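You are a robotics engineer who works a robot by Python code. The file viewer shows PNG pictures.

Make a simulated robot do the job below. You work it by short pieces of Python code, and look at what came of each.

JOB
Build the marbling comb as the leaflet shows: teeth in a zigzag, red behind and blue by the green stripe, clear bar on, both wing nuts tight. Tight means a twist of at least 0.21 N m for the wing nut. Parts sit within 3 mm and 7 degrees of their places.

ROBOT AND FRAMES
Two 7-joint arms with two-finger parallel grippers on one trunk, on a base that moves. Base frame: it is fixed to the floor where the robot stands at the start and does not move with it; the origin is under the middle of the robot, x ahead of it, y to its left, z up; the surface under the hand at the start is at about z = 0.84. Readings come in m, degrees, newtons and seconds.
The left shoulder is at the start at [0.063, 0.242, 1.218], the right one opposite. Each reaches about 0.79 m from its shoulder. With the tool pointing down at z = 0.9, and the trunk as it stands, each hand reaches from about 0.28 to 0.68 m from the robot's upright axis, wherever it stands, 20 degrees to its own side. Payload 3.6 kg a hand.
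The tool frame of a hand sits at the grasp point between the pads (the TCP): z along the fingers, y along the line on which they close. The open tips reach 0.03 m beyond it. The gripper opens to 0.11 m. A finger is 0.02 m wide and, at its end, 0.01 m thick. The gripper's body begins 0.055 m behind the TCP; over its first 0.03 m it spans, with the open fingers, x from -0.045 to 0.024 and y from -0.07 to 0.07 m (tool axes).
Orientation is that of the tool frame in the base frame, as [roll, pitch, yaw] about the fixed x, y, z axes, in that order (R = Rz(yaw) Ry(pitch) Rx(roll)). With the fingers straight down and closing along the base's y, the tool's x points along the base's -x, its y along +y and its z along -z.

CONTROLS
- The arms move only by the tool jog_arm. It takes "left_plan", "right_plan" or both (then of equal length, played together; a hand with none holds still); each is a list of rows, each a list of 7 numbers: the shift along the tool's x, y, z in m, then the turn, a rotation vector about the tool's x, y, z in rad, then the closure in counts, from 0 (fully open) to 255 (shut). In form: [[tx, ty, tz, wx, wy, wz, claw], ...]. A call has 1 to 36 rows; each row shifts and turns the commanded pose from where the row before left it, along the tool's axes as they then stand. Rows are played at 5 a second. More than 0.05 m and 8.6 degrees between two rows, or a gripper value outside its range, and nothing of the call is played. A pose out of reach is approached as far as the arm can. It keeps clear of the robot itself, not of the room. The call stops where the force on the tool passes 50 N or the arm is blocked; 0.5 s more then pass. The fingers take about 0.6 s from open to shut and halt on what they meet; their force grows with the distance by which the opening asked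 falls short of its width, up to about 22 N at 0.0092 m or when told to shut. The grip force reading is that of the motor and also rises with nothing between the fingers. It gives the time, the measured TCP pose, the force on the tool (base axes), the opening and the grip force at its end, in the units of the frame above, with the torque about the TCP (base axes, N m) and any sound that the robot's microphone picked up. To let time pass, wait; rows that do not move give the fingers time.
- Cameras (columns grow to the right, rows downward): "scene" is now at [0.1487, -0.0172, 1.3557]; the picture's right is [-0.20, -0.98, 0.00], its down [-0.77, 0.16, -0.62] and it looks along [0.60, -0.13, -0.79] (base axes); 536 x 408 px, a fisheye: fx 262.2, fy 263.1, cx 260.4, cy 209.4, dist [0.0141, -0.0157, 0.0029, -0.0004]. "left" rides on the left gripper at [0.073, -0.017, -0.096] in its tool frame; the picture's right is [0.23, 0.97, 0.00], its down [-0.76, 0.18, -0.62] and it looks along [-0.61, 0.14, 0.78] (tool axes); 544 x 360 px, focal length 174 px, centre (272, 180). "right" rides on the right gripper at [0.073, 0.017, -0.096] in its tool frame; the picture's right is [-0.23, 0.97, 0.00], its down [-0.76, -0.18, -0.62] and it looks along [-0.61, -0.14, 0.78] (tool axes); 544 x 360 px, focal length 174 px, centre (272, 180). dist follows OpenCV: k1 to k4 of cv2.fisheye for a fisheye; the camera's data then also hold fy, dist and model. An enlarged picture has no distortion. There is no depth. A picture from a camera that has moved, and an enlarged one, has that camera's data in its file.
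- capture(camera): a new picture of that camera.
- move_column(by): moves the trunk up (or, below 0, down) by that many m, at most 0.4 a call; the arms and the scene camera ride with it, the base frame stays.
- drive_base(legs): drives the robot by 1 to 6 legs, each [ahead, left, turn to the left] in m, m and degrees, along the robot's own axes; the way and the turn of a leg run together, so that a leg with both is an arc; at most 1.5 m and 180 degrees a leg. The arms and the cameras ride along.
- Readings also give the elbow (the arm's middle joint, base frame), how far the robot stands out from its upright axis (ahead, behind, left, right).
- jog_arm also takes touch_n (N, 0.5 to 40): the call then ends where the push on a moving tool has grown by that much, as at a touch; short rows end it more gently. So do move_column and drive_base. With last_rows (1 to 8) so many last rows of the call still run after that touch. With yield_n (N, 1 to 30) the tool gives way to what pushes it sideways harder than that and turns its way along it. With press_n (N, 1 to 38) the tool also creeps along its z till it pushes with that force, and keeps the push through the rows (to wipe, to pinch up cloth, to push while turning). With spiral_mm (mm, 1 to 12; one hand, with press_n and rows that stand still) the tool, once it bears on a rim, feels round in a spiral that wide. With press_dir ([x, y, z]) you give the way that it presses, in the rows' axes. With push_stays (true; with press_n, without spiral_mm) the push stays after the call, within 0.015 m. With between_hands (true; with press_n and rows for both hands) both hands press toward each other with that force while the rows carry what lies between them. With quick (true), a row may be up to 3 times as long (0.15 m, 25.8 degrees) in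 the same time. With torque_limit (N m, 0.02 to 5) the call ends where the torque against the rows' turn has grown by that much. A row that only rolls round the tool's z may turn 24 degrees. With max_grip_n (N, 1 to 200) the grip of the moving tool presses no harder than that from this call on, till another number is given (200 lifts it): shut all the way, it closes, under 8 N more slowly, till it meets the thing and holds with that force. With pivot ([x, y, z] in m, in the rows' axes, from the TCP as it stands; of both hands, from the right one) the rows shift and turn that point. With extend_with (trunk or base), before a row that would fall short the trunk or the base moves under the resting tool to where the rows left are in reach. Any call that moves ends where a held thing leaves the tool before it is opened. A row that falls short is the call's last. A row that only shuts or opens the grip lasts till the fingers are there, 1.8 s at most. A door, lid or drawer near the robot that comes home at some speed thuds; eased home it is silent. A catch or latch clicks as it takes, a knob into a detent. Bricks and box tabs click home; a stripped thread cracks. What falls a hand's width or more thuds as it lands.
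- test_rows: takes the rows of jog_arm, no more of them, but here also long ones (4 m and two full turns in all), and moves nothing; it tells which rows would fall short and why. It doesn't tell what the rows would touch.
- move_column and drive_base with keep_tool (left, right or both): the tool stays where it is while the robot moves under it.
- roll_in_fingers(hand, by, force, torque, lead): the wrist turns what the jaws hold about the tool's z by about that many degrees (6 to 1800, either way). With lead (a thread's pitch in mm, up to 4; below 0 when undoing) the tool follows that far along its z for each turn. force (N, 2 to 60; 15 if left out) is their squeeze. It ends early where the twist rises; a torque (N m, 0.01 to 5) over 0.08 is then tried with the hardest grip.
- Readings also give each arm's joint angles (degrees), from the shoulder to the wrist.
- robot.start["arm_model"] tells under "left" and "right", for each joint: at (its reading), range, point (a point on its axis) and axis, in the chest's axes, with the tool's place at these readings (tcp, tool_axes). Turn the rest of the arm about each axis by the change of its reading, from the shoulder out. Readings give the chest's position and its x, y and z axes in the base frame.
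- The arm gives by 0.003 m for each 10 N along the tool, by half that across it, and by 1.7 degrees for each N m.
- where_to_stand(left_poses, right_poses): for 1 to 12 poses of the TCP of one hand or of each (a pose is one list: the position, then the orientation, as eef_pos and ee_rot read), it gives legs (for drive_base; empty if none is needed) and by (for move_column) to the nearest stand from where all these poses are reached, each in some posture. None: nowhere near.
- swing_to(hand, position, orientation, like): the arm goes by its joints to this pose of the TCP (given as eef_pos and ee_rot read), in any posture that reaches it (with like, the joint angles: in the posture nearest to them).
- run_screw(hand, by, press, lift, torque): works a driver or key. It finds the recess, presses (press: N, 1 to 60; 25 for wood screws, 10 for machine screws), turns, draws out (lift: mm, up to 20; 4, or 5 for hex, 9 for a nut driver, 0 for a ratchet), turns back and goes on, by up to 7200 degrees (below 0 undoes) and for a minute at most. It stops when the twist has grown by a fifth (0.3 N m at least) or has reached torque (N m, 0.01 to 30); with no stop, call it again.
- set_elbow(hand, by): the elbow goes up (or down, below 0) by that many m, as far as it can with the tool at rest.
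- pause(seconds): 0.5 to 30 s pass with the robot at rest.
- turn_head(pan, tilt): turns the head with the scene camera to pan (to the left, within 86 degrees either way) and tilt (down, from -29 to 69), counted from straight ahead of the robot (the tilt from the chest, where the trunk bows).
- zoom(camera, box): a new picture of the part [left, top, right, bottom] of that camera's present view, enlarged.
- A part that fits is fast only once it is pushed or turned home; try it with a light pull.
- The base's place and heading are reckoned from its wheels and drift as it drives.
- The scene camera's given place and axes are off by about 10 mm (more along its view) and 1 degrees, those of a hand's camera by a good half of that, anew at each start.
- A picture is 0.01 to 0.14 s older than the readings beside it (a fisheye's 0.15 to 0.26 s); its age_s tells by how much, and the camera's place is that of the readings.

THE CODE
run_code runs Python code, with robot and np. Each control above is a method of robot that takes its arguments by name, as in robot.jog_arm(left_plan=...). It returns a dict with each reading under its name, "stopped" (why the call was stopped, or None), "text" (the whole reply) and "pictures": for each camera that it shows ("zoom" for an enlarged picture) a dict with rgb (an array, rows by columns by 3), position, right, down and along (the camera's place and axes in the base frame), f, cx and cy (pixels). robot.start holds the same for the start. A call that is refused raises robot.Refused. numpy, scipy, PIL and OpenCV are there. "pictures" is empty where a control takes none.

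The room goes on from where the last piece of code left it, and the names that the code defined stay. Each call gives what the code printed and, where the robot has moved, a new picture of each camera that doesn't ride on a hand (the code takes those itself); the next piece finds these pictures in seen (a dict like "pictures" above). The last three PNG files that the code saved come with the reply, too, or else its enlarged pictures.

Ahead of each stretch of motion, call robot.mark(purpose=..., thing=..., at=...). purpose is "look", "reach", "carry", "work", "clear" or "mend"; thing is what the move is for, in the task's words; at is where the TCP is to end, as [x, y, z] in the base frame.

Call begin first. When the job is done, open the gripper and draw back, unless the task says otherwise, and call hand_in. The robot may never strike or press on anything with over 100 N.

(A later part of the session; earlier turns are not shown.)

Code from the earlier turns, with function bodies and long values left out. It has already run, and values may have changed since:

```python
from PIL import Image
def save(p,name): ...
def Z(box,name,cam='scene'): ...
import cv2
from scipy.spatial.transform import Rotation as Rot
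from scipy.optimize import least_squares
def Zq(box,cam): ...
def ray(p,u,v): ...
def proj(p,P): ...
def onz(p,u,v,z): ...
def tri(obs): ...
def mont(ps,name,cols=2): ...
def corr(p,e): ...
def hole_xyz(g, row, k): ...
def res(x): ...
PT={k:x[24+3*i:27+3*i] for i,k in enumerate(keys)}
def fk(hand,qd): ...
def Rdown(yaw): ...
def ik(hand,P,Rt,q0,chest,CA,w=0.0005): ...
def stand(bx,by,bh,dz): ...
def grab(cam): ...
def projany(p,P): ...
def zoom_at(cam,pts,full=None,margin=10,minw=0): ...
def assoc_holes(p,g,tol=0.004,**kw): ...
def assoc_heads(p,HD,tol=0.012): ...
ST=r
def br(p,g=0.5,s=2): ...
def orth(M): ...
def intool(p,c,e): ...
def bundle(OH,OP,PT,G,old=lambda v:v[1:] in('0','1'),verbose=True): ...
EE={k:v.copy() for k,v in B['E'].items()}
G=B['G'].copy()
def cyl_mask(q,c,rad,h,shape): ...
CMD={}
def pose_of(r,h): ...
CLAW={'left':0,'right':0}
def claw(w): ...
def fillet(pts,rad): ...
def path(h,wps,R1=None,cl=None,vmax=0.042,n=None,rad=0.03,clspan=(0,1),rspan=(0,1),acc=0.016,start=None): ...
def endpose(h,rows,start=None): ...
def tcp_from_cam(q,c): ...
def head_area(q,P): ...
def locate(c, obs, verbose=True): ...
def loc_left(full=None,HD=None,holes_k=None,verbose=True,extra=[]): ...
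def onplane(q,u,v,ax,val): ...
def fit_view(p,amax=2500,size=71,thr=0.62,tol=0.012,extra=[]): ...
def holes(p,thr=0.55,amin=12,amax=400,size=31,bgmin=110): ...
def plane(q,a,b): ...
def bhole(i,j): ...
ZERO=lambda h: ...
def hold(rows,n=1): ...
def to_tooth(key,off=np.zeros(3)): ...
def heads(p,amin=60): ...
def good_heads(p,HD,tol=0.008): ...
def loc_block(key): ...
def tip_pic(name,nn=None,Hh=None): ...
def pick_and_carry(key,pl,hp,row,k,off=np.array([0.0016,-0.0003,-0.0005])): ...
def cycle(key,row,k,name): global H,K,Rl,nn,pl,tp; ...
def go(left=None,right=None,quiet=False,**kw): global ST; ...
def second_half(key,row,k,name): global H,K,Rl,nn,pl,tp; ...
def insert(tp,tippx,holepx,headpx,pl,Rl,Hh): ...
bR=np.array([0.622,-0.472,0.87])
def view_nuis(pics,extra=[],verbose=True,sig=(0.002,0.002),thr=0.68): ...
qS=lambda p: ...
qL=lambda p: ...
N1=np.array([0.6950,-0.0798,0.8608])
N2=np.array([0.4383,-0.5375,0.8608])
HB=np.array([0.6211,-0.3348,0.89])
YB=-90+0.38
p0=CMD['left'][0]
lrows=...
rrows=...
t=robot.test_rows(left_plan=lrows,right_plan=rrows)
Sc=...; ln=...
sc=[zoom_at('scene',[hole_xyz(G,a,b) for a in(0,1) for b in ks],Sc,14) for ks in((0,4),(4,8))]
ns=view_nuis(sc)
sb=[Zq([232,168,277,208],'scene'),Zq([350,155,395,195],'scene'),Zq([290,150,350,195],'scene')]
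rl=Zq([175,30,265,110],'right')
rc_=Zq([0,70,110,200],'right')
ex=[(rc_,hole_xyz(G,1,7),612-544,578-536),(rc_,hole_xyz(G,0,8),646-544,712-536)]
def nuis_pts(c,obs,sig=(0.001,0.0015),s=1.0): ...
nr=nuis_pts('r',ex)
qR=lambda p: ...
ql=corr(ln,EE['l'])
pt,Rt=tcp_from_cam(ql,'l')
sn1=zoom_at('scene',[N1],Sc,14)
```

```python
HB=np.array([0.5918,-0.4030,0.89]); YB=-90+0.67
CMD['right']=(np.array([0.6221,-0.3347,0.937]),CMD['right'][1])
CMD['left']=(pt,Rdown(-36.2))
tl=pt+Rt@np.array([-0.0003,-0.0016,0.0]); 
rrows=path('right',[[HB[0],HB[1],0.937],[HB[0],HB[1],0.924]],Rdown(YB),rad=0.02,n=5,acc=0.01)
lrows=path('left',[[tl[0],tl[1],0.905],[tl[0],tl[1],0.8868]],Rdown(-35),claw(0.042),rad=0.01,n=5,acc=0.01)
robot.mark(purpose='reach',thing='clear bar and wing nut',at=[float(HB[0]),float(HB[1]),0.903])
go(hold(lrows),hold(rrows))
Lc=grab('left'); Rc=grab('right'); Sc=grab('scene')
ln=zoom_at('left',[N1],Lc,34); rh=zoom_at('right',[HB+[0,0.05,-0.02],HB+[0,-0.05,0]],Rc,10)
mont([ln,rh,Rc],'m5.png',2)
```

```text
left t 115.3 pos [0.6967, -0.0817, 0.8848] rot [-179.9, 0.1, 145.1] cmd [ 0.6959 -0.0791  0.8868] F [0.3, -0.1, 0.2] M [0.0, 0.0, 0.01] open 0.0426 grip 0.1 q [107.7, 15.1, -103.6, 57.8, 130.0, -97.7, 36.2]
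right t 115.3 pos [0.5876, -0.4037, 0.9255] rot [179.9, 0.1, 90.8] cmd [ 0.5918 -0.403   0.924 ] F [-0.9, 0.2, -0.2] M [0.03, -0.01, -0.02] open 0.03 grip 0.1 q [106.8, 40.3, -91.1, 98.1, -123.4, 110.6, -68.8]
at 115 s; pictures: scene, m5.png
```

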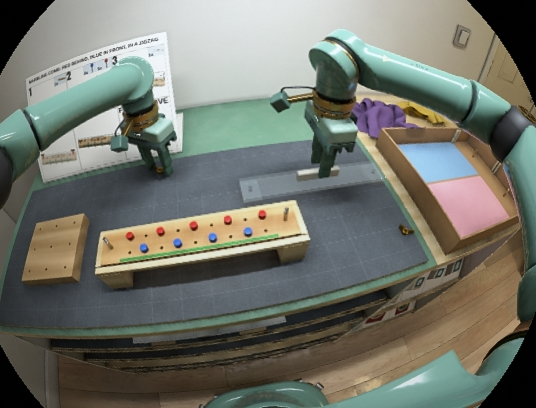

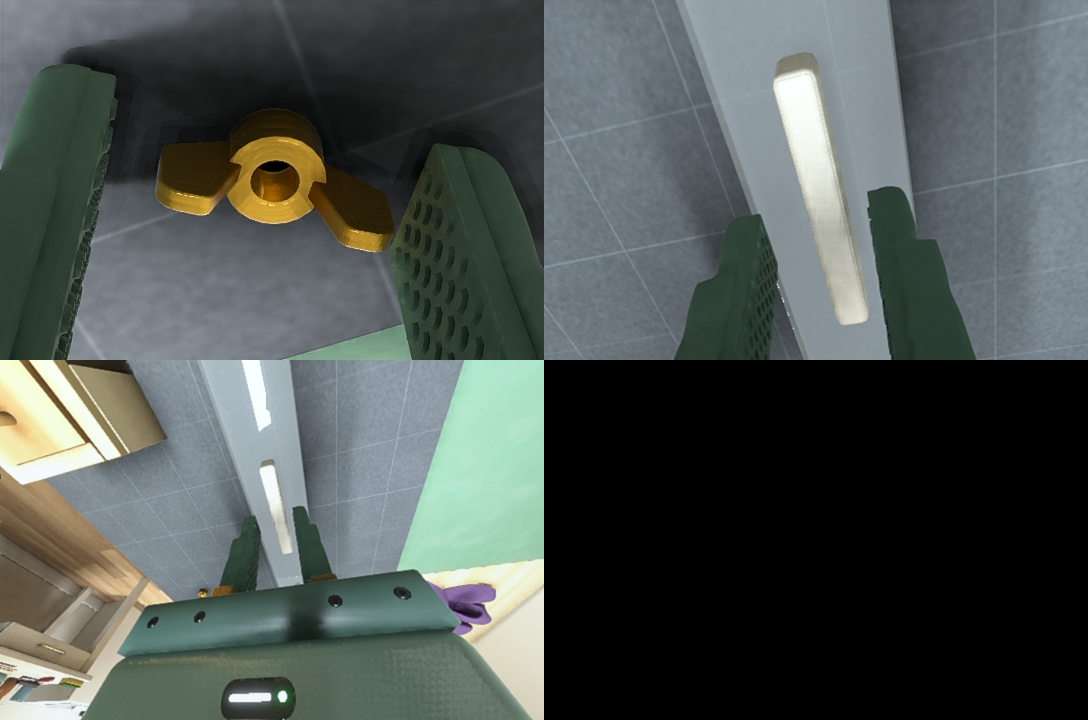

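```python
qq=intool(ln,'l',EE['l'])
for zh_ in (0.024,0.026):
    print(zh_,'hub',onplane(qq,275.5,181,2,zh_),'tipL',onplane(qq,157,177,2,zh_-0.005),'tipR',onplane(qq,394,225,2,zh_-0.005))
qq=intool(rh,'r',EE['r'])
for zz in (0.034,0.035,0.036):
    a=onplane(qq,793.5-544,70,2,zz); b=onplane(qq,853-544,323,2,zz); print(zz,a,b,np.linalg.norm(a-b),(a+b)/2,np.degrees(np.arctan2(a[1]-b[1],a[0]-b[0])))
print(tcp_from_cam(corr(Lc,EE['l']),'l')[0],tcp_from_cam(corr(Rc,EE['r']),'r')[0])
```

```text
0.024 hub [0.0024 0.0012 0.024 ] tipL [ 0.0025 -0.0147  0.019 ] tipR [0.0023 0.0173 0.019 ]
0.026 hub [0.0012 0.0015 0.026 ] tipL [ 0.0013 -0.0146  0.021 ] tipR [0.001 0.018 0.021]
0.034 [0.0451 0.0033 0.034 ] [-0.0434  0.0023  0.034 ] 0.08851302251692837 [0.0009 0.0028 0.034 ] 0.6974319507158716
0.035 [0.0449 0.0032 0.035 ] [-0.0443  0.0022  0.035 ] 0.08918686889547446 [0.0003 0.0027 0.035 ] 0.6974319507158722
0.036 [0.0446 0.0031 0.036 ] [-0.0452  0.002   0.036 ] 0.08986071527402052 [-0.0003  0.0026  0.036 ] 0.6974319507158719
[ 0.6949 -0.0815  0.8871] [ 0.591  -0.4036  0.9249]
at 115 s; pictures: none, as the robot has not moved
```

```python
cl,cr=CLAW['left'],CLAW['right']
lrows=[[0.0008,0.0007,0,0,0,0,cl],[0.0007,0.0007,0,0,0,0,cl],[0,0,0,0,0,0,cl],[0,0,0,0,0,0,cl],[0,0,0,0,0,0,255]]
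rrows=[[0.0002,0.0017,0.005,0,0,0.006,cr],[0.0001,0.001,0.010,0,0,0.006,cr],[0,0,0.0065,0,0,0,cr],[0,0,0,0,0,0,cr],[0,0,0,0,0,0,255]]
go(lrows,rrows)
Lc=grab('left'); Rc=grab('right'); Sc=grab('scene')
ln=zoom_at('left',[N1],Lc,34); rh=zoom_at('right',[HB+[0,0.05,-0.02],HB+[0,-0.05,0]],Rc,10)
mont([ln,rh,Rc],'m6.png',2)
```

```text
left t 116.9 pos [0.6937, -0.0794, 0.8853] rot [-179.9, 0.0, 145.1] cmd [ 0.6955 -0.0771  0.8868] F [-0.7, -0.5, 0.3] M [-0.01, 0.0, 0.01] open 0.031 grip 21.8 q [107.9, 15.6, -103.6, 58.5, 130.1, -97.8, 36.5]
right t 116.9 pos [0.5917, -0.404, 0.9042] rot [-179.9, 0.2, 90.3] cmd [ 0.5945 -0.4027  0.9025] F [-0.1, -1.4, 0.2] M [0.0, -0.05, -0.01] open 0.0118 grip 22.4 q [104.3, 40.1, -91.5, 97.4, -124.3, 108.1, -67.7]
at 117 s; pictures: scene, m6.png
```

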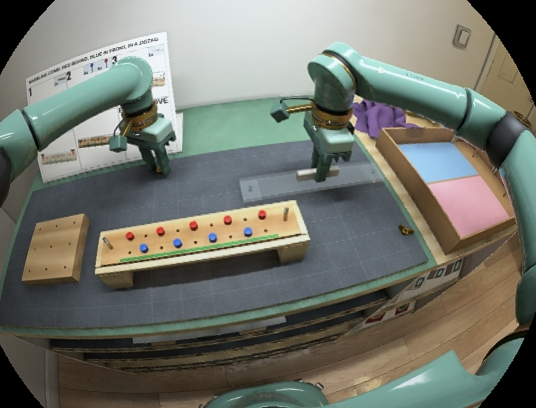

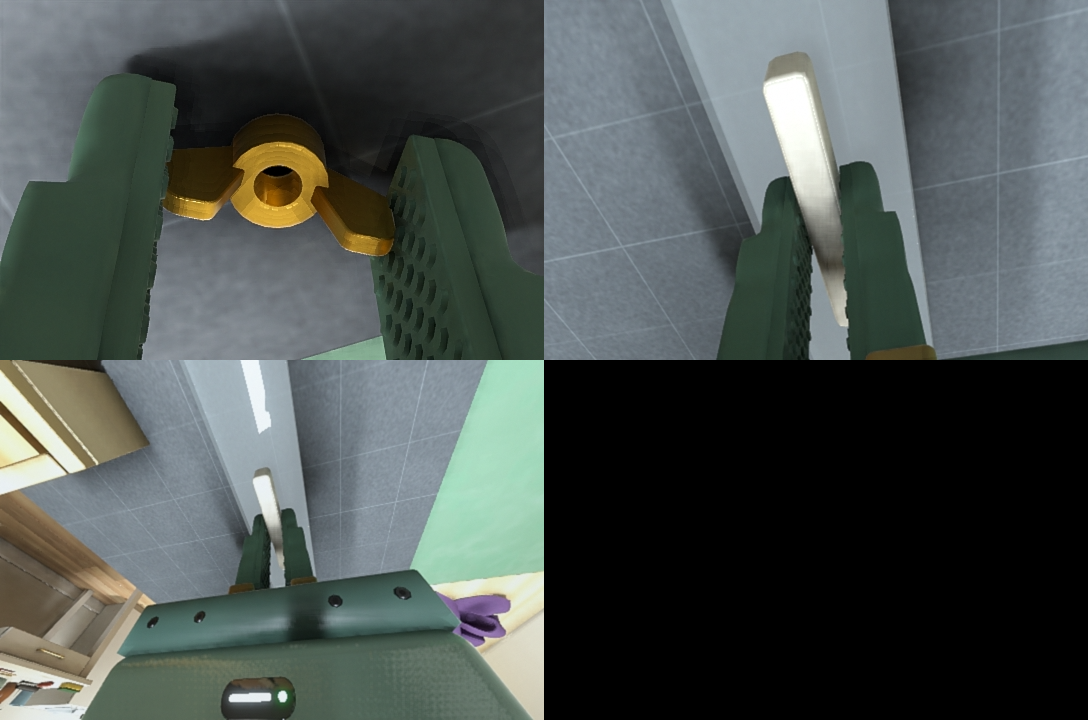

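```python
qq=intool(ln,'l',EE['l']); print('nut hub in tool',onplane(qq,278,186,2,0.0255))
qq=intool(rh,'r',EE['r']); print('handle near end',onplane(qq,786-544,74,2,0.0135))
CMD['right']=(np.array([0.5925,-0.4033,0.9033]),Rdown(YB-0.35)); CMD['left']=(np.array([0.6948,-0.0792,0.8863]),Rdown(-35))
pr=CMD['right'][0]; p0=CMD['left'][0]
rrows=path('right',[[pr[0],pr[1],1.02],[G[0],G[1],1.02],[G[0],G[1],1.001]],Rdown(-90+0.40),rad=[0.06,0.02],n=14,acc=0.01,vmax=0.04)
lrows=path('left',[[p0[0],p0[1],1.0],[0.475,0.07,1.0]],Rdown(-35),rad=0.07,n=14,acc=0.01,vmax=0.04)
for i in range(len(lrows)): print(endpose('left',lrows[:i+1])[0],endpose('right',rrows[:i+1])[0])
t=robot.test_rows(left_plan=lrows,right_plan=rrows); print(t['text'])
if 'every row' in t['text']:
    robot.mark(purpose='carry',thing='clear bar',at=[float(G[0]),float(G[1]),0.967])
    go(hold(lrows,2),hold(rrows,2))
    Lc=grab('left'); Rc=grab('right'); Sc=grab('scene')
    SL,SR=PT['studL'],PT['studR']
    sL=zoom_at('scene',[SL+[0,0,0.025],SL-[0,0,0.03]],Sc,10); sR=zoom_at('scene',[SR+[0,0,0.025],SR-[0,0,0.03]],Sc,10); lL=zoom_at('left',[SL+[0,0,0.025],SL-[0,0,0.03]],Lc,14)
    mont([sL,sR,lL,Lc,Rc],'m7.png',3)
```

```text
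nut hub in tool [ 0.0003 -0.0001  0.0255]
handle near end [0.0453 0.0006 0.0135]
[ 0.6948 -0.0792  0.8923] [ 0.5925 -0.4033  0.9097]
[ 0.6948 -0.0792  0.9069] [ 0.5925 -0.4033  0.9251]
[ 0.6948 -0.0792  0.93  ] [ 0.5925 -0.4033  0.9497]
[ 0.6909 -0.0766  0.9612] [ 0.5912 -0.4008  0.9831]
[ 0.6744 -0.0654  0.9883] [ 0.5818 -0.3822  1.0116]
[ 0.6479 -0.0474  0.9992] [ 0.566 -0.351  1.02 ]
[ 0.6196 -0.0281  1.    ] [ 0.5496 -0.3185  1.02  ]
[ 0.5912 -0.0089  1.    ] [ 0.5332 -0.2861  1.02  ]
[0.5629 0.0103 1.    ] [ 0.5168 -0.2537  1.02  ]
[0.5345 0.0296 1.    ] [ 0.5003 -0.2212  1.02  ]
[0.509  0.0469 1.    ] [ 0.4856 -0.192   1.02  ]
[0.4906 0.0594 1.    ] [ 0.475  -0.1712  1.0178]
[0.4793 0.0671 1.    ] [ 0.4714 -0.1639  1.0064]
[0.475 0.07  1.   ] [ 0.4711 -0.1635  1.001 ]
every row is in reach
left t 120.2 pos [0.4749, 0.0691, 1.0] rot [-179.9, 0.1, 145.0] cmd [0.475 0.07  1.   ] F [-0.6, -0.6, -0.8] M [-0.01, 0.01, 0.01] open 0.031 grip 22.3 q [134.6, 63.2, -107.8, 123.3, 143.1, -111.1, 59.2]
right t 120.2 pos [0.4726, -0.1624, 0.9993] rot [-179.9, 0.2, 90.3] cmd [ 0.4711 -0.1635  1.001 ] F [-0.7, 0.5, -3.2] M [-0.01, 0.0, 0.03] open 0.0118 grip 21.6 q [111.5, 4.8, -81.4, 97.6, -122.6, 121.5, -38.0]
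at 120 s; pictures: scene, m7.png
```

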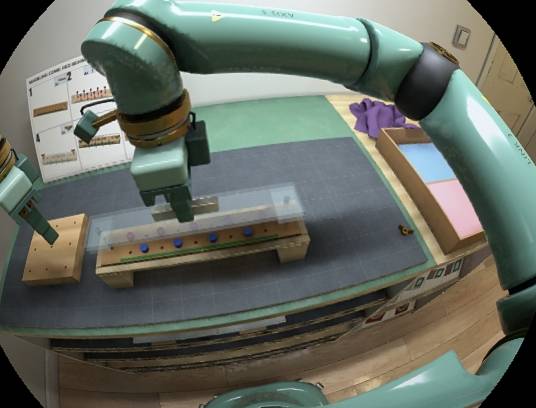

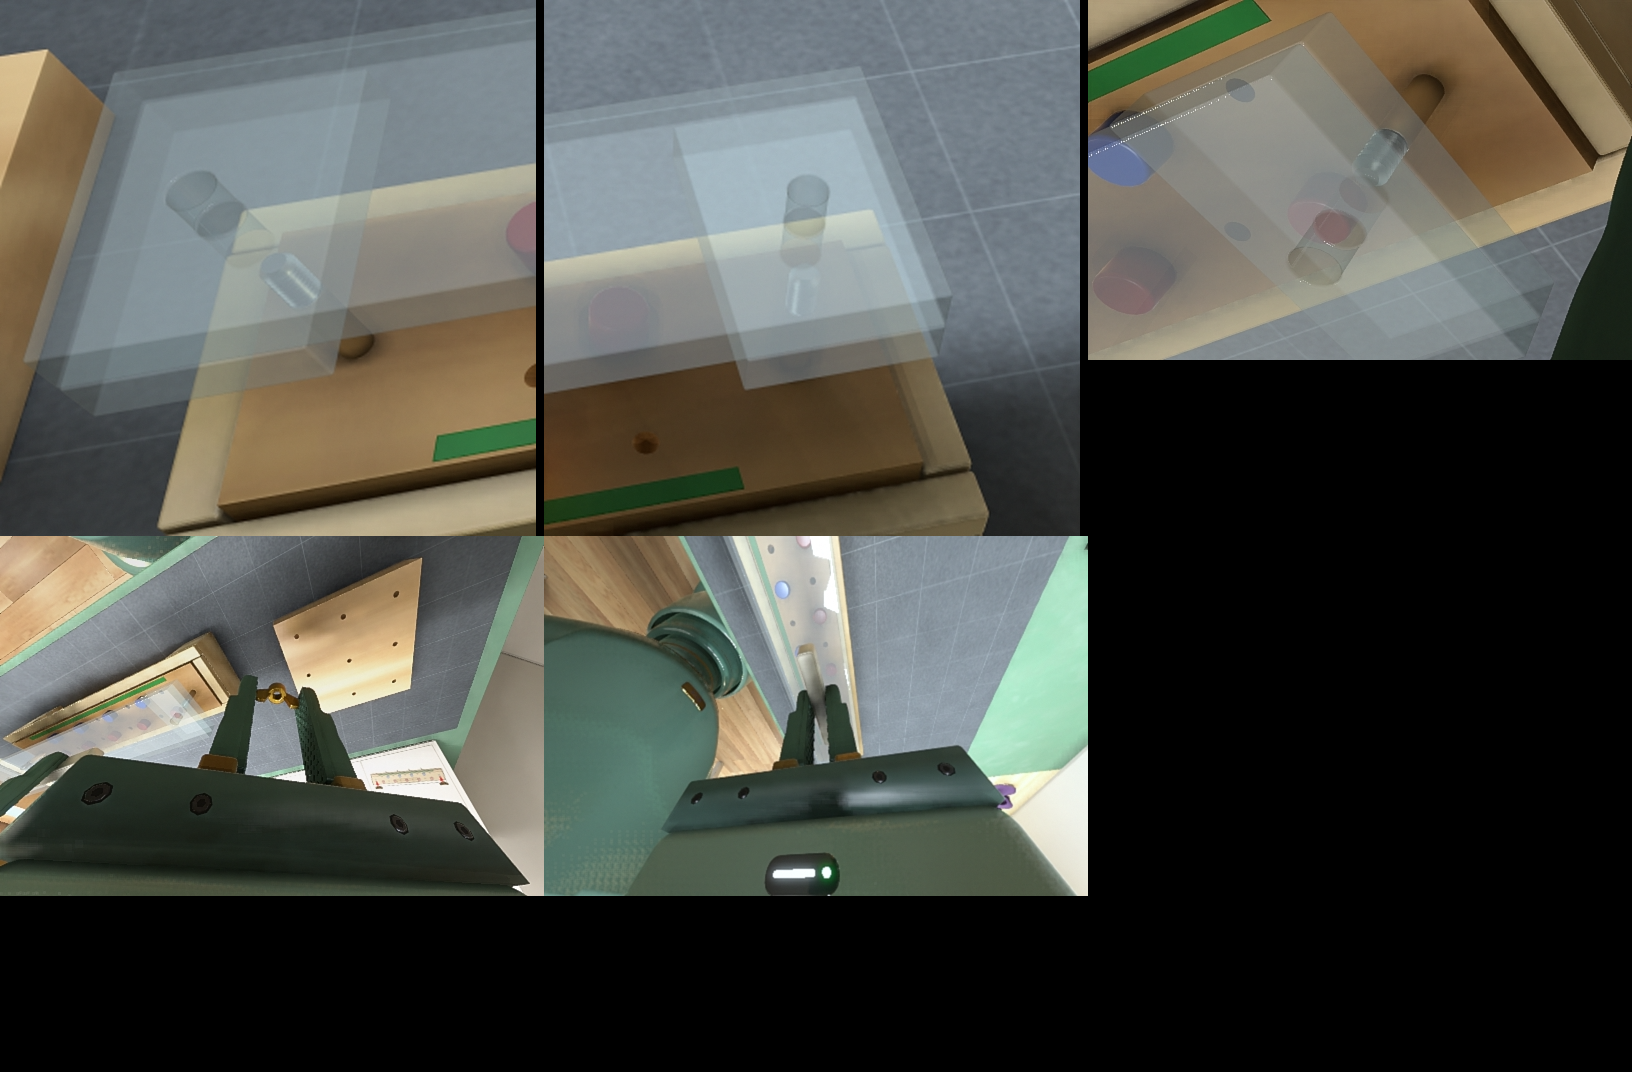

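```python
def crop(p,cx,cy,w=90,h=110,s=4):
    im=p['rgb'][max(0,cy-h):cy+h,max(0,cx-w):cx+w].astype(float); lo,hi=np.percentile(im,1),np.percentile(im,99.5)
    im=np.clip((im-lo)/(hi-lo),0,1)*255; return {'rgb':cv2.resize(im.astype(np.uint8),None,fx=s,fy=s,interpolation=cv2.INTER_CUBIC)}
mont([crop(sL,250,250,100,100,3),crop(sR,260,250,100,100,3),crop(lL,270,190,100,100,3)],'m8.png',3)
sc=[zoom_at('scene',[hole_xyz(G,a,b) for a in(0,1) for b in ks],Sc,14) for ks in((0,4),(4,8))]
ns2=view_nuis(sc); print(ns)
mont(sc,'m9.png',2)
```

```text
view s 4 0.11 [ 0.0012 -0.0007  0.0006  0.0003  0.0005 -0.0002]
[ 0.0013 -0.0009  0.0006  0.0003  0.0006 -0.0004]
at 120 s; pictures: m8.png, m9.png
```

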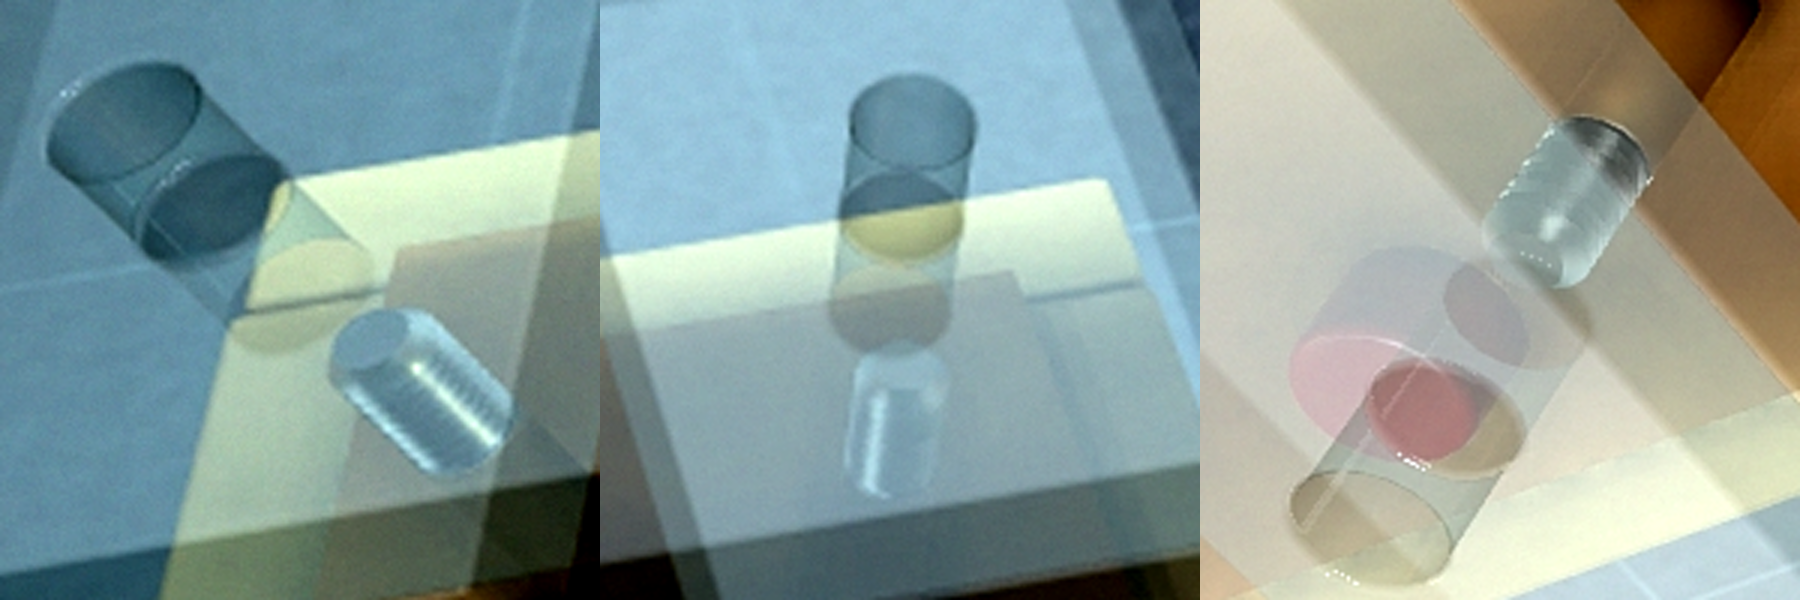

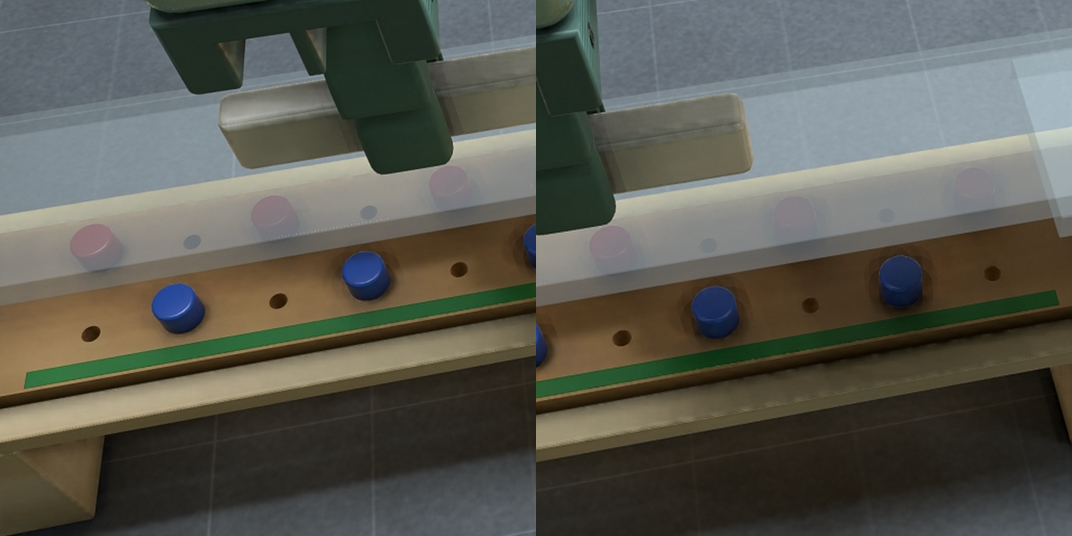

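```python
cs=lambda u,v,ox,oy,dx:((u-dx)/3+ox,v/3+oy)
ns=ns2
stL=cs(372,340,150,150,0); stR=cs(899,365,160,150,600); stl=cs(1528,262,170,90,1200)
print('studs by scene',onz(qS(sL),*stL,0.944),onz(qS(sR),*stR,0.944),SL,SR)
nl=nuis_pts('l',[(lL,hole_xyz(G,0,0),1240-1088,90),(lL,hole_xyz(G,1,1),1238-1088,231.5),(lL,SL,*stl)])
qL=lambda p:corr(p,EE['l']+nl)
print('stud tri',tri([(qS(sL),*stL),(qL(lL),*stl)]))
for a,b in (((124,120),(1370,527)),((213,211),(1446,416)),((303,297),(1518,313))):
    print('L hole',tri([(qS(sL),*cs(*a,150,150,0)),(qL(lL),*cs(*b,170,90,1200))]))
for z0 in (0.948,0.949,0.950):
    print(z0,[onz(qS(sR),*cs(*a,160,150,600),z0+dz) for a,dz in (((912,122),0.017),((902,216),0.009),((889,310),0))])
print(tcp_from_cam(corr(Rc,EE['r']),'r')[0])
```

```text
studs by scene [ 0.4706 -0.0264  0.944 ] [ 0.4727 -0.2998  0.944 ] [ 0.4701 -0.0266  0.9443] [ 0.4721 -0.3002  0.9436]
nuis [-0.0002  0.0004 -0.0001 -0.0007 -0.0006 -0.0007] res [ 0.   1.  -0.7  0.4  0.5 -1.2]
stud tri (array([ 0.4702, -0.0267,  0.9445]), [np.float64(0.0), np.float64(0.0)])
L hole (array([ 0.4706, -0.0254,  0.967 ]), [np.float64(0.0), np.float64(0.0)])
L hole (array([ 0.4705, -0.0253,  0.9582]), [np.float64(0.0), np.float64(0.0)])
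L hole (array([ 0.4706, -0.0254,  0.9492]), [np.float64(0.1), np.float64(0.1)])
0.948 [array([ 0.4748, -0.2994,  0.965 ]), array([ 0.4741, -0.2993,  0.957 ]), array([ 0.474 , -0.2992,  0.948 ])]
0.949 [array([ 0.474 , -0.2991,  0.966 ]), array([ 0.4733, -0.299 ,  0.958 ]), array([ 0.4733, -0.2989,  0.949 ])]
0.95 [array([ 0.4732, -0.2988,  0.967 ]), array([ 0.4726, -0.2987,  0.959 ]), array([ 0.4725, -0.2986,  0.95  ])]
[ 0.4725 -0.1629  0.9996]
at 120 s; pictures: none, as the robot has not moved
```

```python
pr=CMD['right'][0]; T=pr+[-0.0005,-0.0011,0]
rows=path('right',[T-[0,0,0.001]],n=1); st=endpose('right',rows)
rows+=path('right',[T-[0,0,0.037]],start=st,vmax=0.004,acc=0.004)
r=go(None,rows,touch_n=6)
Lc=grab('left'); Rc=grab('right'); Sc=grab('scene')
sL=zoom_at('scene',[SL+[0,0,0.01],SL-[0,0,0.03]],Sc,14); sR=zoom_at('scene',[SR+[0,0,0.01],SR-[0,0,0.03]],Sc,14); lL=zoom_at('left',[SL+[0,0,0.01],SL-[0,0,0.03]],Lc,20)
mont([sL,sR,lL],'m10.png',3)
```

```text
right t 122.1 pos [0.4718, -0.1639, 0.9851] rot [-179.8, 0.1, 90.3] cmd [ 0.4718 -0.1639  0.9851] F [-0.9, 0.3, -0.7] M [-0.26, 0.06, 0.05] open 0.0118 grip 21.8 q [110.0, 5.2, -82.4, 98.5, -123.2, 120.1, -37.0]
   {'stopped': "stopped in row 7 (right hand): the force on the tool changed by as much as was asked; the commanded pose now lies on the row's line, as far along as the tool go"}
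at 122 s; pictures: scene, m10.png
```

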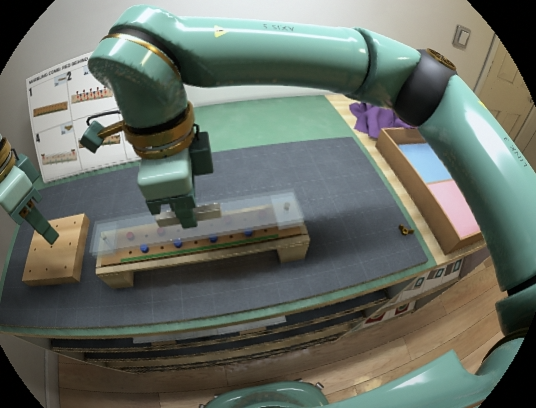

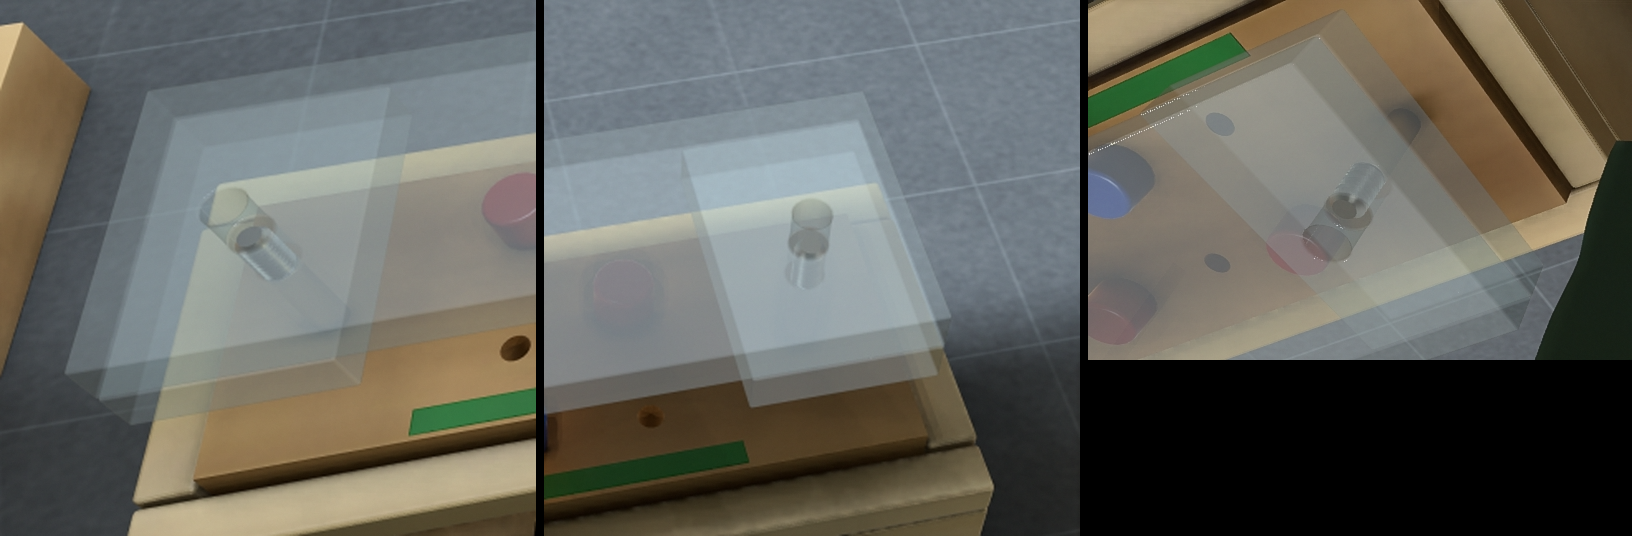

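```python
sL=zoom_at('scene',[SL],Sc,14); sR=zoom_at('scene',[SR],Sc,14); lL=zoom_at('left',[SL],Lc,20)
cc=[proj(qS(sL),SL).astype(int),proj(qS(sR),SR).astype(int),proj(qL(lL),SL).astype(int)]; print(cc)
mont([crop(p,c[0],c[1],75,75,4) for p,c in zip((sL,sR,lL),cc)],'m11.png',3)
```

```text
[array([268, 275]), array([265, 274]), array([277, 178])]
at 122 s; pictures: m11.png
```

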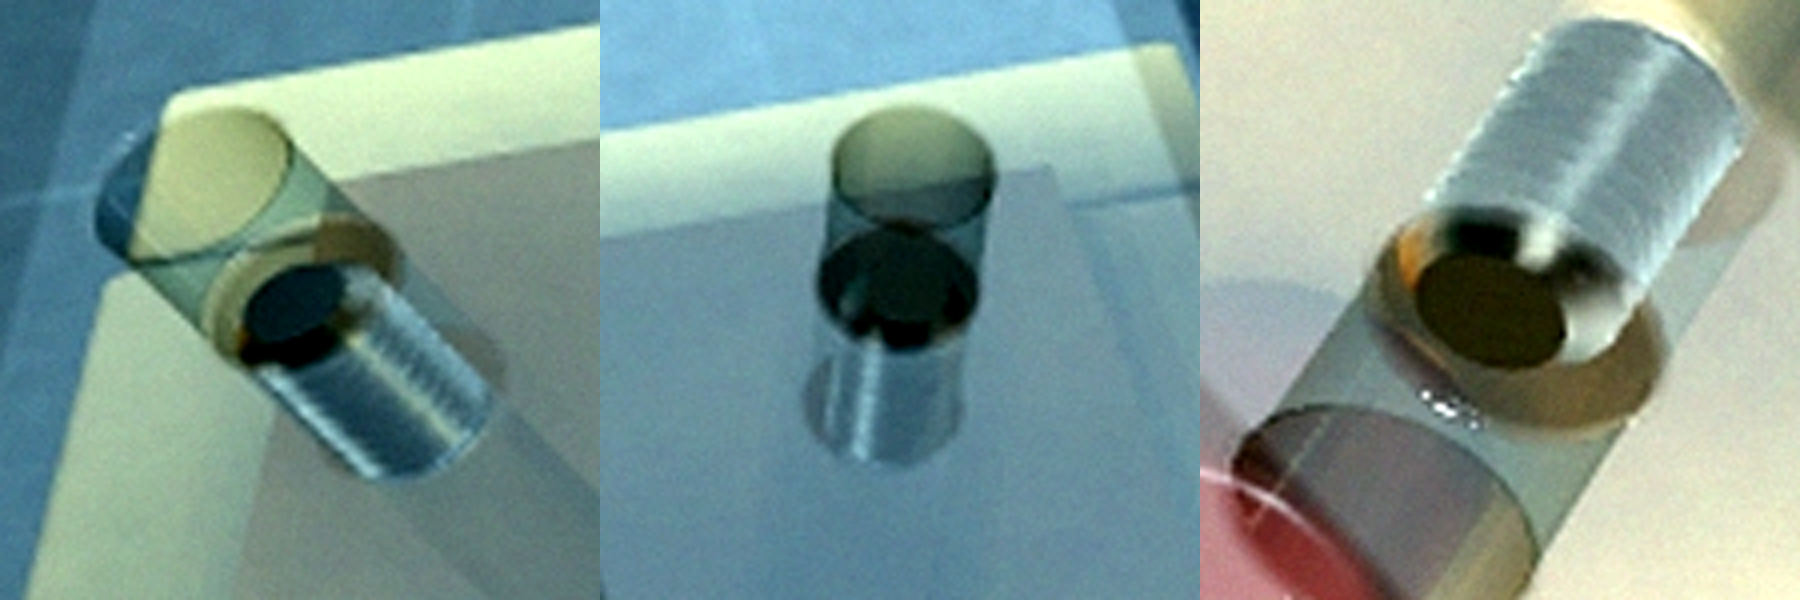

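```python
c4=lambda i,u,v:(cc[i][0]-75+(u-600*i)/4,cc[i][1]-75+v/4)
print('stud L',tri([(qS(sL),*c4(0,293,304)),(qL(lL),*c4(2,1492,312))]))
print('L top',tri([(qS(sL),*c4(0,194,184)),(qL(lL),*c4(2,1383,522))]))
print('L mid',tri([(qS(sL),*c4(0,304,293)),(qL(lL),*c4(2,1513,323))]))
print('stud R',onz(qS(sR),*c4(1,905,290),0.9442))
for z0 in (0.943,0.944,0.945): print(z0,onz(qS(sR),*c4(1,914,167),z0+0.0085),onz(qS(sR),*c4(1,898,286),z0),onz(qS(sR),*c4(1,884,405),z0-0.009))
an=np.linspace(0,2*np.pi,48)
for rad in (0.003,0.0035,0.004): uv=proj(qS(sR),SR+rad*np.stack([np.cos(an),np.sin(an),0*an],1)); print(rad,4*(uv.max(0)-uv.min(0)))
print(ST['text'])
```

```text
stud L (array([ 0.4699, -0.0266,  0.9448]), [np.float64(0.1), np.float64(0.1)])
L top (array([ 0.4707, -0.0266,  0.9531]), [np.float64(0.1), np.float64(0.1)])
L mid (array([ 0.4706, -0.0266,  0.9444]), [np.float64(0.1), np.float64(0.1)])
stud R [ 0.4723 -0.3003  0.9442]
0.943 [ 0.4737 -0.3005  0.9515] [ 0.4735 -0.3004  0.943 ] [ 0.4733 -0.3004  0.934 ]
0.944 [ 0.473  -0.3002  0.9525] [ 0.4727 -0.3001  0.944 ] [ 0.4726 -0.3001  0.935 ]
0.945 [ 0.4722 -0.2999  0.9535] [ 0.472  -0.2998  0.945 ] [ 0.4718 -0.2998  0.936 ]
0.003 [128.1382 100.4216]
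0.0035 [149.4987 117.1598]
0.004 [170.8603 133.8985]
clock: 122.1
left_eef_pos: [0.4747, 0.0691, 1.0001]
left_ee_rot: [-180.0, 0.1, 145.0]
left_ft_force: [0.8, -0.2, 0.3]
left_moment: [0.02, -0.02, -0.03]
left_opening: 0.031
left_grasp_force: 22.0
left_joint angles: [134.6, 63.2, -107.8, 123.3, 143.1, -111.1, 59.2]
left_elbow: [0.2991, 0.3015, 1.1747]
right_eef_pos: [0.4718, -0.1639, 0.9851]
right_ee_rot: [-179.8, 0.1, 90.3]
right_ft_force: [-0.9, 0.3, -0.7]
right_moment: [-0.26, 0.06, 0.05]
right_opening: 0.0118
right_grasp_force: 21.8
right_joint angles: [110.0, 5.2, -82.4, 98.5, -123.2, 120.1, -37.0]
right_elbow: [0.4625, -0.4515, 1.1364]
right joints allow a turn about the tool's z of: [230.0, -140.0]
trunk travel left (down, up): [-0.216, 0.547]
robot x, y, heading: [0.0489, -0.2077, 0.3]
stands out: [0.489, 0.305, 0.577, 0.306]
chest position: [0.1336, -0.2089, 1.102]
chest axes: [[0.9723, 0.0009, -0.2338], [-0.001, 1.0, -0.0002], [0.2338, 0.0004, 0.9723]]
head pan, tilt: [-11.8, 51.9]
stopped in row 7 (right hand): the force on the tool changed by as much as was asked; the commanded pose now lies on the row's line, as far along as the tool got
at 122 s; pictures: none, as the robot has not moved
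```

```python
CMD['right']=(np.array([0.4718,-0.1638,0.9858]),Rdown(-90+0.35))
pr=CMD['right'][0]; T=pr+[-0.0007,0,0]
rows=path('right',[T+[0,0,0.0003]],n=1); st=endpose('right',rows)
rows+=path('right',[T-[0,0,0.022]],start=st,vmax=0.003,acc=0.003)
r=go(None,rows,touch_n=7)
Lc=grab('left'); Rc=grab('right'); Sc=grab('scene')
sL=zoom_at('scene',[SL],Sc,14); sR=zoom_at('scene',[SR],Sc,14); lL=zoom_at('left',[SL],Lc,30)
mont([sL,sR,lL],'m12.png',3)
```

```text
right t 124.8 pos [0.4701, -0.1625, 0.9673] rot [179.9, 0.7, 90.4] cmd [ 0.4701 -0.1625  0.9673] F [1.1, 0.2, 0.5] M [-0.28, -0.01, 0.04] open 0.0118 grip 22.0 q [108.3, 5.1, -84.0, 99.2, -124.4, 118.6, -35.8]
   {'stopped': "stopped in row 10 (right hand): the force on the tool changed by as much as was asked; the commanded pose now lies on the row's line, as far along as the tool g"}
at 125 s; pictures: scene, m12.png
```

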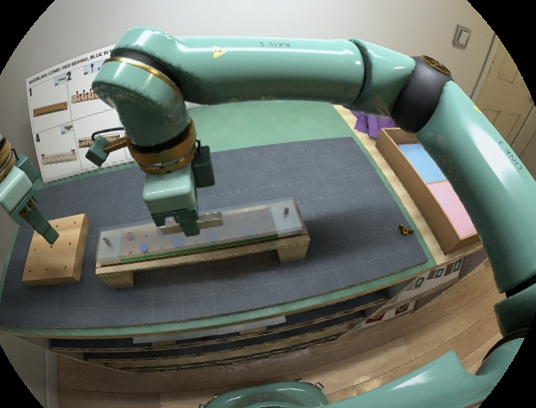

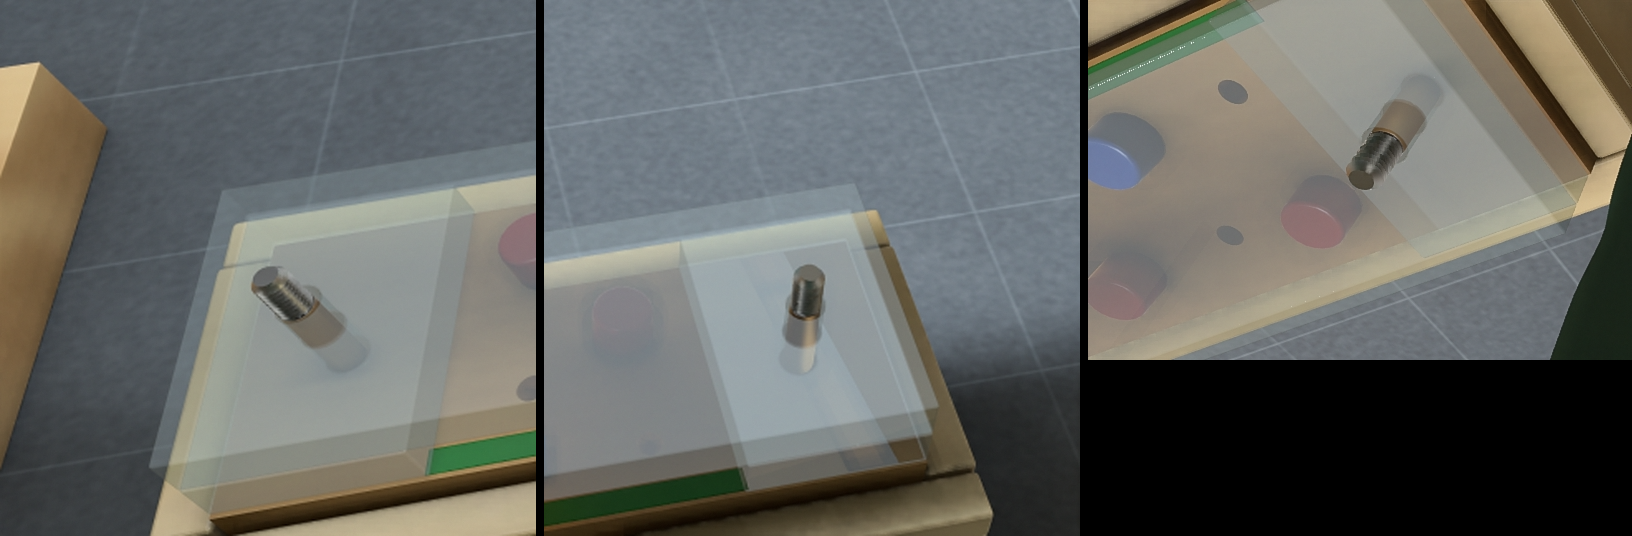

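```python
SL=np.array([0.4701,-0.0266,0.9445]); SR=np.array([0.4723,-0.3002,0.9442])
CMD['right']=(np.array([0.4708,-0.1632,0.9672]),Rot.from_euler('xyz',[179.95,0.5,90.4],degrees=True).as_matrix())
pl_,Rl_=tcp_from_cam(corr(Lc,EE['l']+nl),'l'); print(pl_,CMD['left'][0])
CMD['left']=(pl_,Rdown(-35))
pr=CMD['right'][0]; CLAW['right']=claw(0.026)
rrows=path('right',[[pr[0],pr[1],1.01],[N2[0],N2[1],1.01],[N2[0],N2[1],0.917]],Rdown(-39),claw(0.044),rad=[0.028,0.06],clspan=(0.2,0.7),rspan=(0.12,0.9),acc=0.013,n=16)
lrows=ZERO('left')*7+path('left',[[SL[0],SL[1],1.0],[SL[0],SL[1],0.984]],rad=0.016,n=9,acc=0.006)
for i in range(len(lrows)): print(endpose('left',lrows[:i+1])[0],endpose('right',rrows[:i+1])[0])
t=robot.test_rows(left_plan=lrows,right_plan=rrows); print(t['text'])
if 'every row' in t['text']:
    robot.mark(purpose='clear',thing='clear bar',at=[float(pr[0]),float(pr[1]),1.0])
    go(None,[[0,0,0,0,0,0,claw(0.026)]],quiet=True)
    robot.mark(purpose='carry',thing='wing nut',at=[float(SL[0]),float(SL[1]),0.978])
    go(hold(lrows,2),hold(rrows,2))
    Lc=grab('left'); Rc=grab('right'); Sc=grab('scene')
    ln=zoom_at('left',[SL+[0,0,0.01]],Lc,32); rn=zoom_at('right',[N2],Rc,26); sL=zoom_at('scene',[SL+[0,0,0.005]],Sc,20)
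    mont([ln,rn,sL,Lc],'m13.png',2)
```

```text
[0.4751 0.0688 0.9999] [0.475 0.07  1.   ]
[0.4751 0.0688 0.9999] [ 0.4708 -0.1632  0.9751]
[0.4751 0.0688 0.9999] [ 0.4706 -0.165   0.9942]
[0.4751 0.0688 0.9999] [ 0.4686 -0.1887  1.0099]
[0.4751 0.0688 0.9999] [ 0.4654 -0.2251  1.01  ]
[0.4751 0.0688 0.9999] [ 0.4623 -0.2616  1.01  ]
[0.4751 0.0688 0.9999] [ 0.4591 -0.2981  1.01  ]
[0.4751 0.0688 0.9999] [ 0.4559 -0.3346  1.01  ]
[0.4749 0.0654 0.9999] [ 0.4528 -0.371   1.01  ]
[0.4745 0.0572 0.9999] [ 0.4496 -0.4075  1.01  ]
[0.4738 0.0441 0.9999] [ 0.4464 -0.444   1.01  ]
[0.4729 0.0263 0.9999] [ 0.4433 -0.4804  1.0099]
[0.4717 0.004  1.    ] [ 0.4402 -0.5153  1.0007]
[ 0.4708 -0.0133  0.9998] [ 0.4385 -0.5351  0.9712]
[ 0.4702 -0.0241  0.9942] [ 0.4383 -0.5375  0.9419]
[ 0.4701 -0.0264  0.9869] [ 0.4383 -0.5375  0.9238]
[ 0.4701 -0.0266  0.984 ] [ 0.4383 -0.5375  0.917 ]
every row is in reach
left t 129.1 pos [0.4692, -0.0266, 0.9841] rot [-180.0, 0.1, 145.0] cmd [ 0.4701 -0.0266  0.984 ] F [0.1, 1.4, -1.2] M [-0.05, -0.02, -0.01] open 0.031 grip 21.8 q [130.4, 47.0, -105.9, 124.8, 138.4, -100.4, 70.1]
right t 129.1 pos [0.4391, -0.5382, 0.9127] rot [179.8, -0.3, 140.8] cmd [ 0.4383 -0.5375  0.917 ] F [0.0, 0.8, -0.6] M [0.03, 0.0, -0.03] open 0.0438 grip 0.1 q [110.7, 78.9, -97.0, 131.7, -123.2, 108.0, -122.6]
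at 129 s; pictures: scene, m13.png
```

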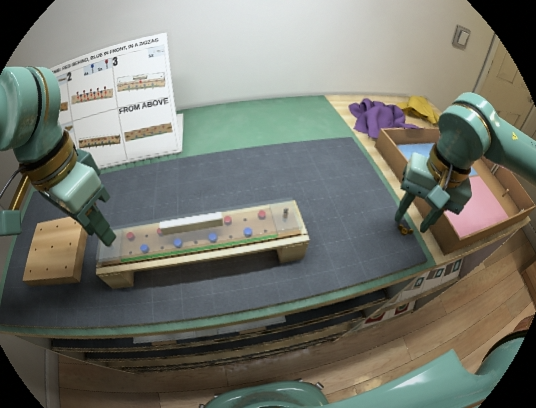

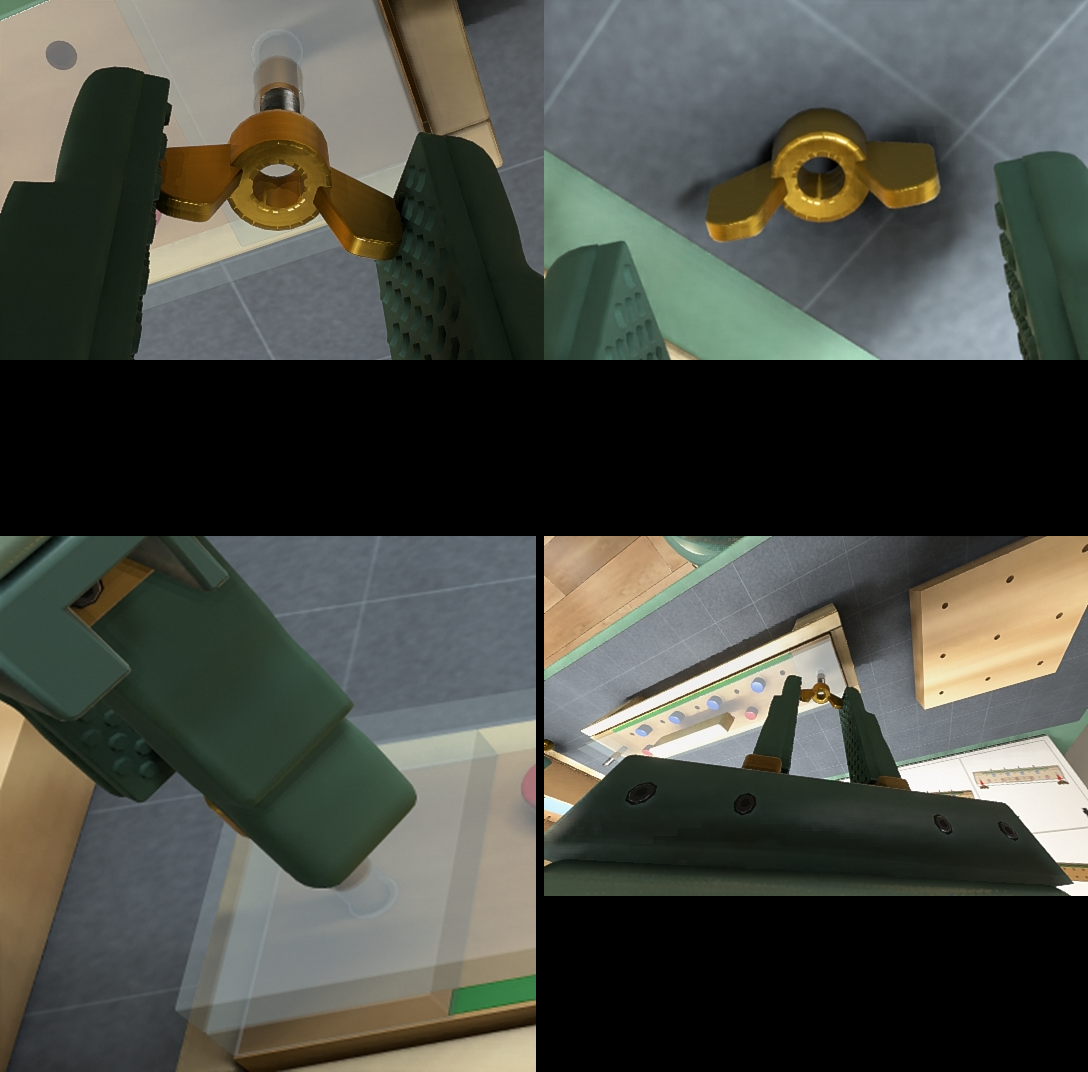

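```python
lc=[zoom_at('left',[hole_xyz(G,a,b) for a in(0,1) for b in ks],Lc,8) for ks in((0,2),(2,6))]
nl=view_nuis(lc+[ln],thr=0.8,sig=(0.0015,0.0015))
pl,Rl=tcp_from_cam(qL(ln),'l'); print(pl,Rot.from_matrix(Rdown(-35).T@Rl).as_rotvec(degrees=True))
print('stud in tool',Rl.T@(SL-pl))
qq=intool(ln,'l',EE['l']); print('nut hub',onplane(qq,279,184,2,0.0255))
im=cv2.resize(ln['rgb'],None,fx=2,fy=2,interpolation=cv2.INTER_CUBIC)
for zz,rad in ((0.9162,0.003),(0.9345,0.003),(0.9445,0.0021)):
    uv=proj(qL(ln),np.array([SL[0],SL[1],zz])+rad*np.stack([np.cos(an),np.sin(an),0*an],1)); cv2.polylines(im,[(uv*2).astype(np.int32)],True,(0,255,255),1)
for zz,rad in ((0.0255,0.0065),(0.0335,0.0065)):
    uv=proj(qq,np.array([0.0003,-0.0001,zz])+rad*np.stack([np.cos(an),np.sin(an),0*an],1)); cv2.polylines(im,[(uv*2).astype(np.int32)],True,(255,0,255),1)
Image.fromarray(im).save('m14.png'); mont(lc,'m15.png')
qq=intool(rn,'r',EE['r']); prc=tcp_from_cam(corr(rn,EE['r']),'r')[0]; print('right by cam',prc)
for zh_ in (0.052,0.054,0.056):
    a=onplane(qq,706-544,215,2,zh_-0.005); b=onplane(qq,938-544,170,2,zh_-0.005)
    print(zh_,'hub',onplane(qq,822-544,178,2,zh_),'tips',a,b,np.linalg.norm(a-b),'tops',onplane(qq,731-544,238,2,zh_-0.0097),onplane(qq,912-544,203,2,zh_-0.0097))
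```

```text
view l 6 0.14 [-0.0008  0.0009 -0.0001 -0.0003  0.0001 -0.0011]
[ 0.4693 -0.0271  0.9844] [-0.0481 -0.0637 -0.0628]
stud in tool [-0.0004  0.0008  0.0399]
nut hub [ 0.0007 -0.0001  0.0255]
right by cam [ 0.4392 -0.5376  0.9128]
0.052 hub [0.0009 0.0003 0.052 ] tips [ 0.0016 -0.0159  0.047 ] [0.0011 0.0161 0.047 ] 0.03201173026343322 tops [ 0.     -0.0125  0.0423] [-0.0003  0.012   0.0423]
0.054 hub [-0.0002  0.      0.054 ] tips [ 0.0006 -0.0163  0.049 ] [0.0001 0.0161 0.049 ] 0.03245524455553779 tops [-0.0011 -0.013   0.0443] [-0.0014  0.012   0.0443]
0.056 hub [-0.0012 -0.0002  0.056 ] tips [-0.0005 -0.0168  0.051 ] [-0.001   0.0161  0.051 ] 0.032898758847642366 tops [-0.0023 -0.0134  0.0463] [-0.0026  0.0119  0.0463]
at 129 s; pictures: m14.png, m15.png
```

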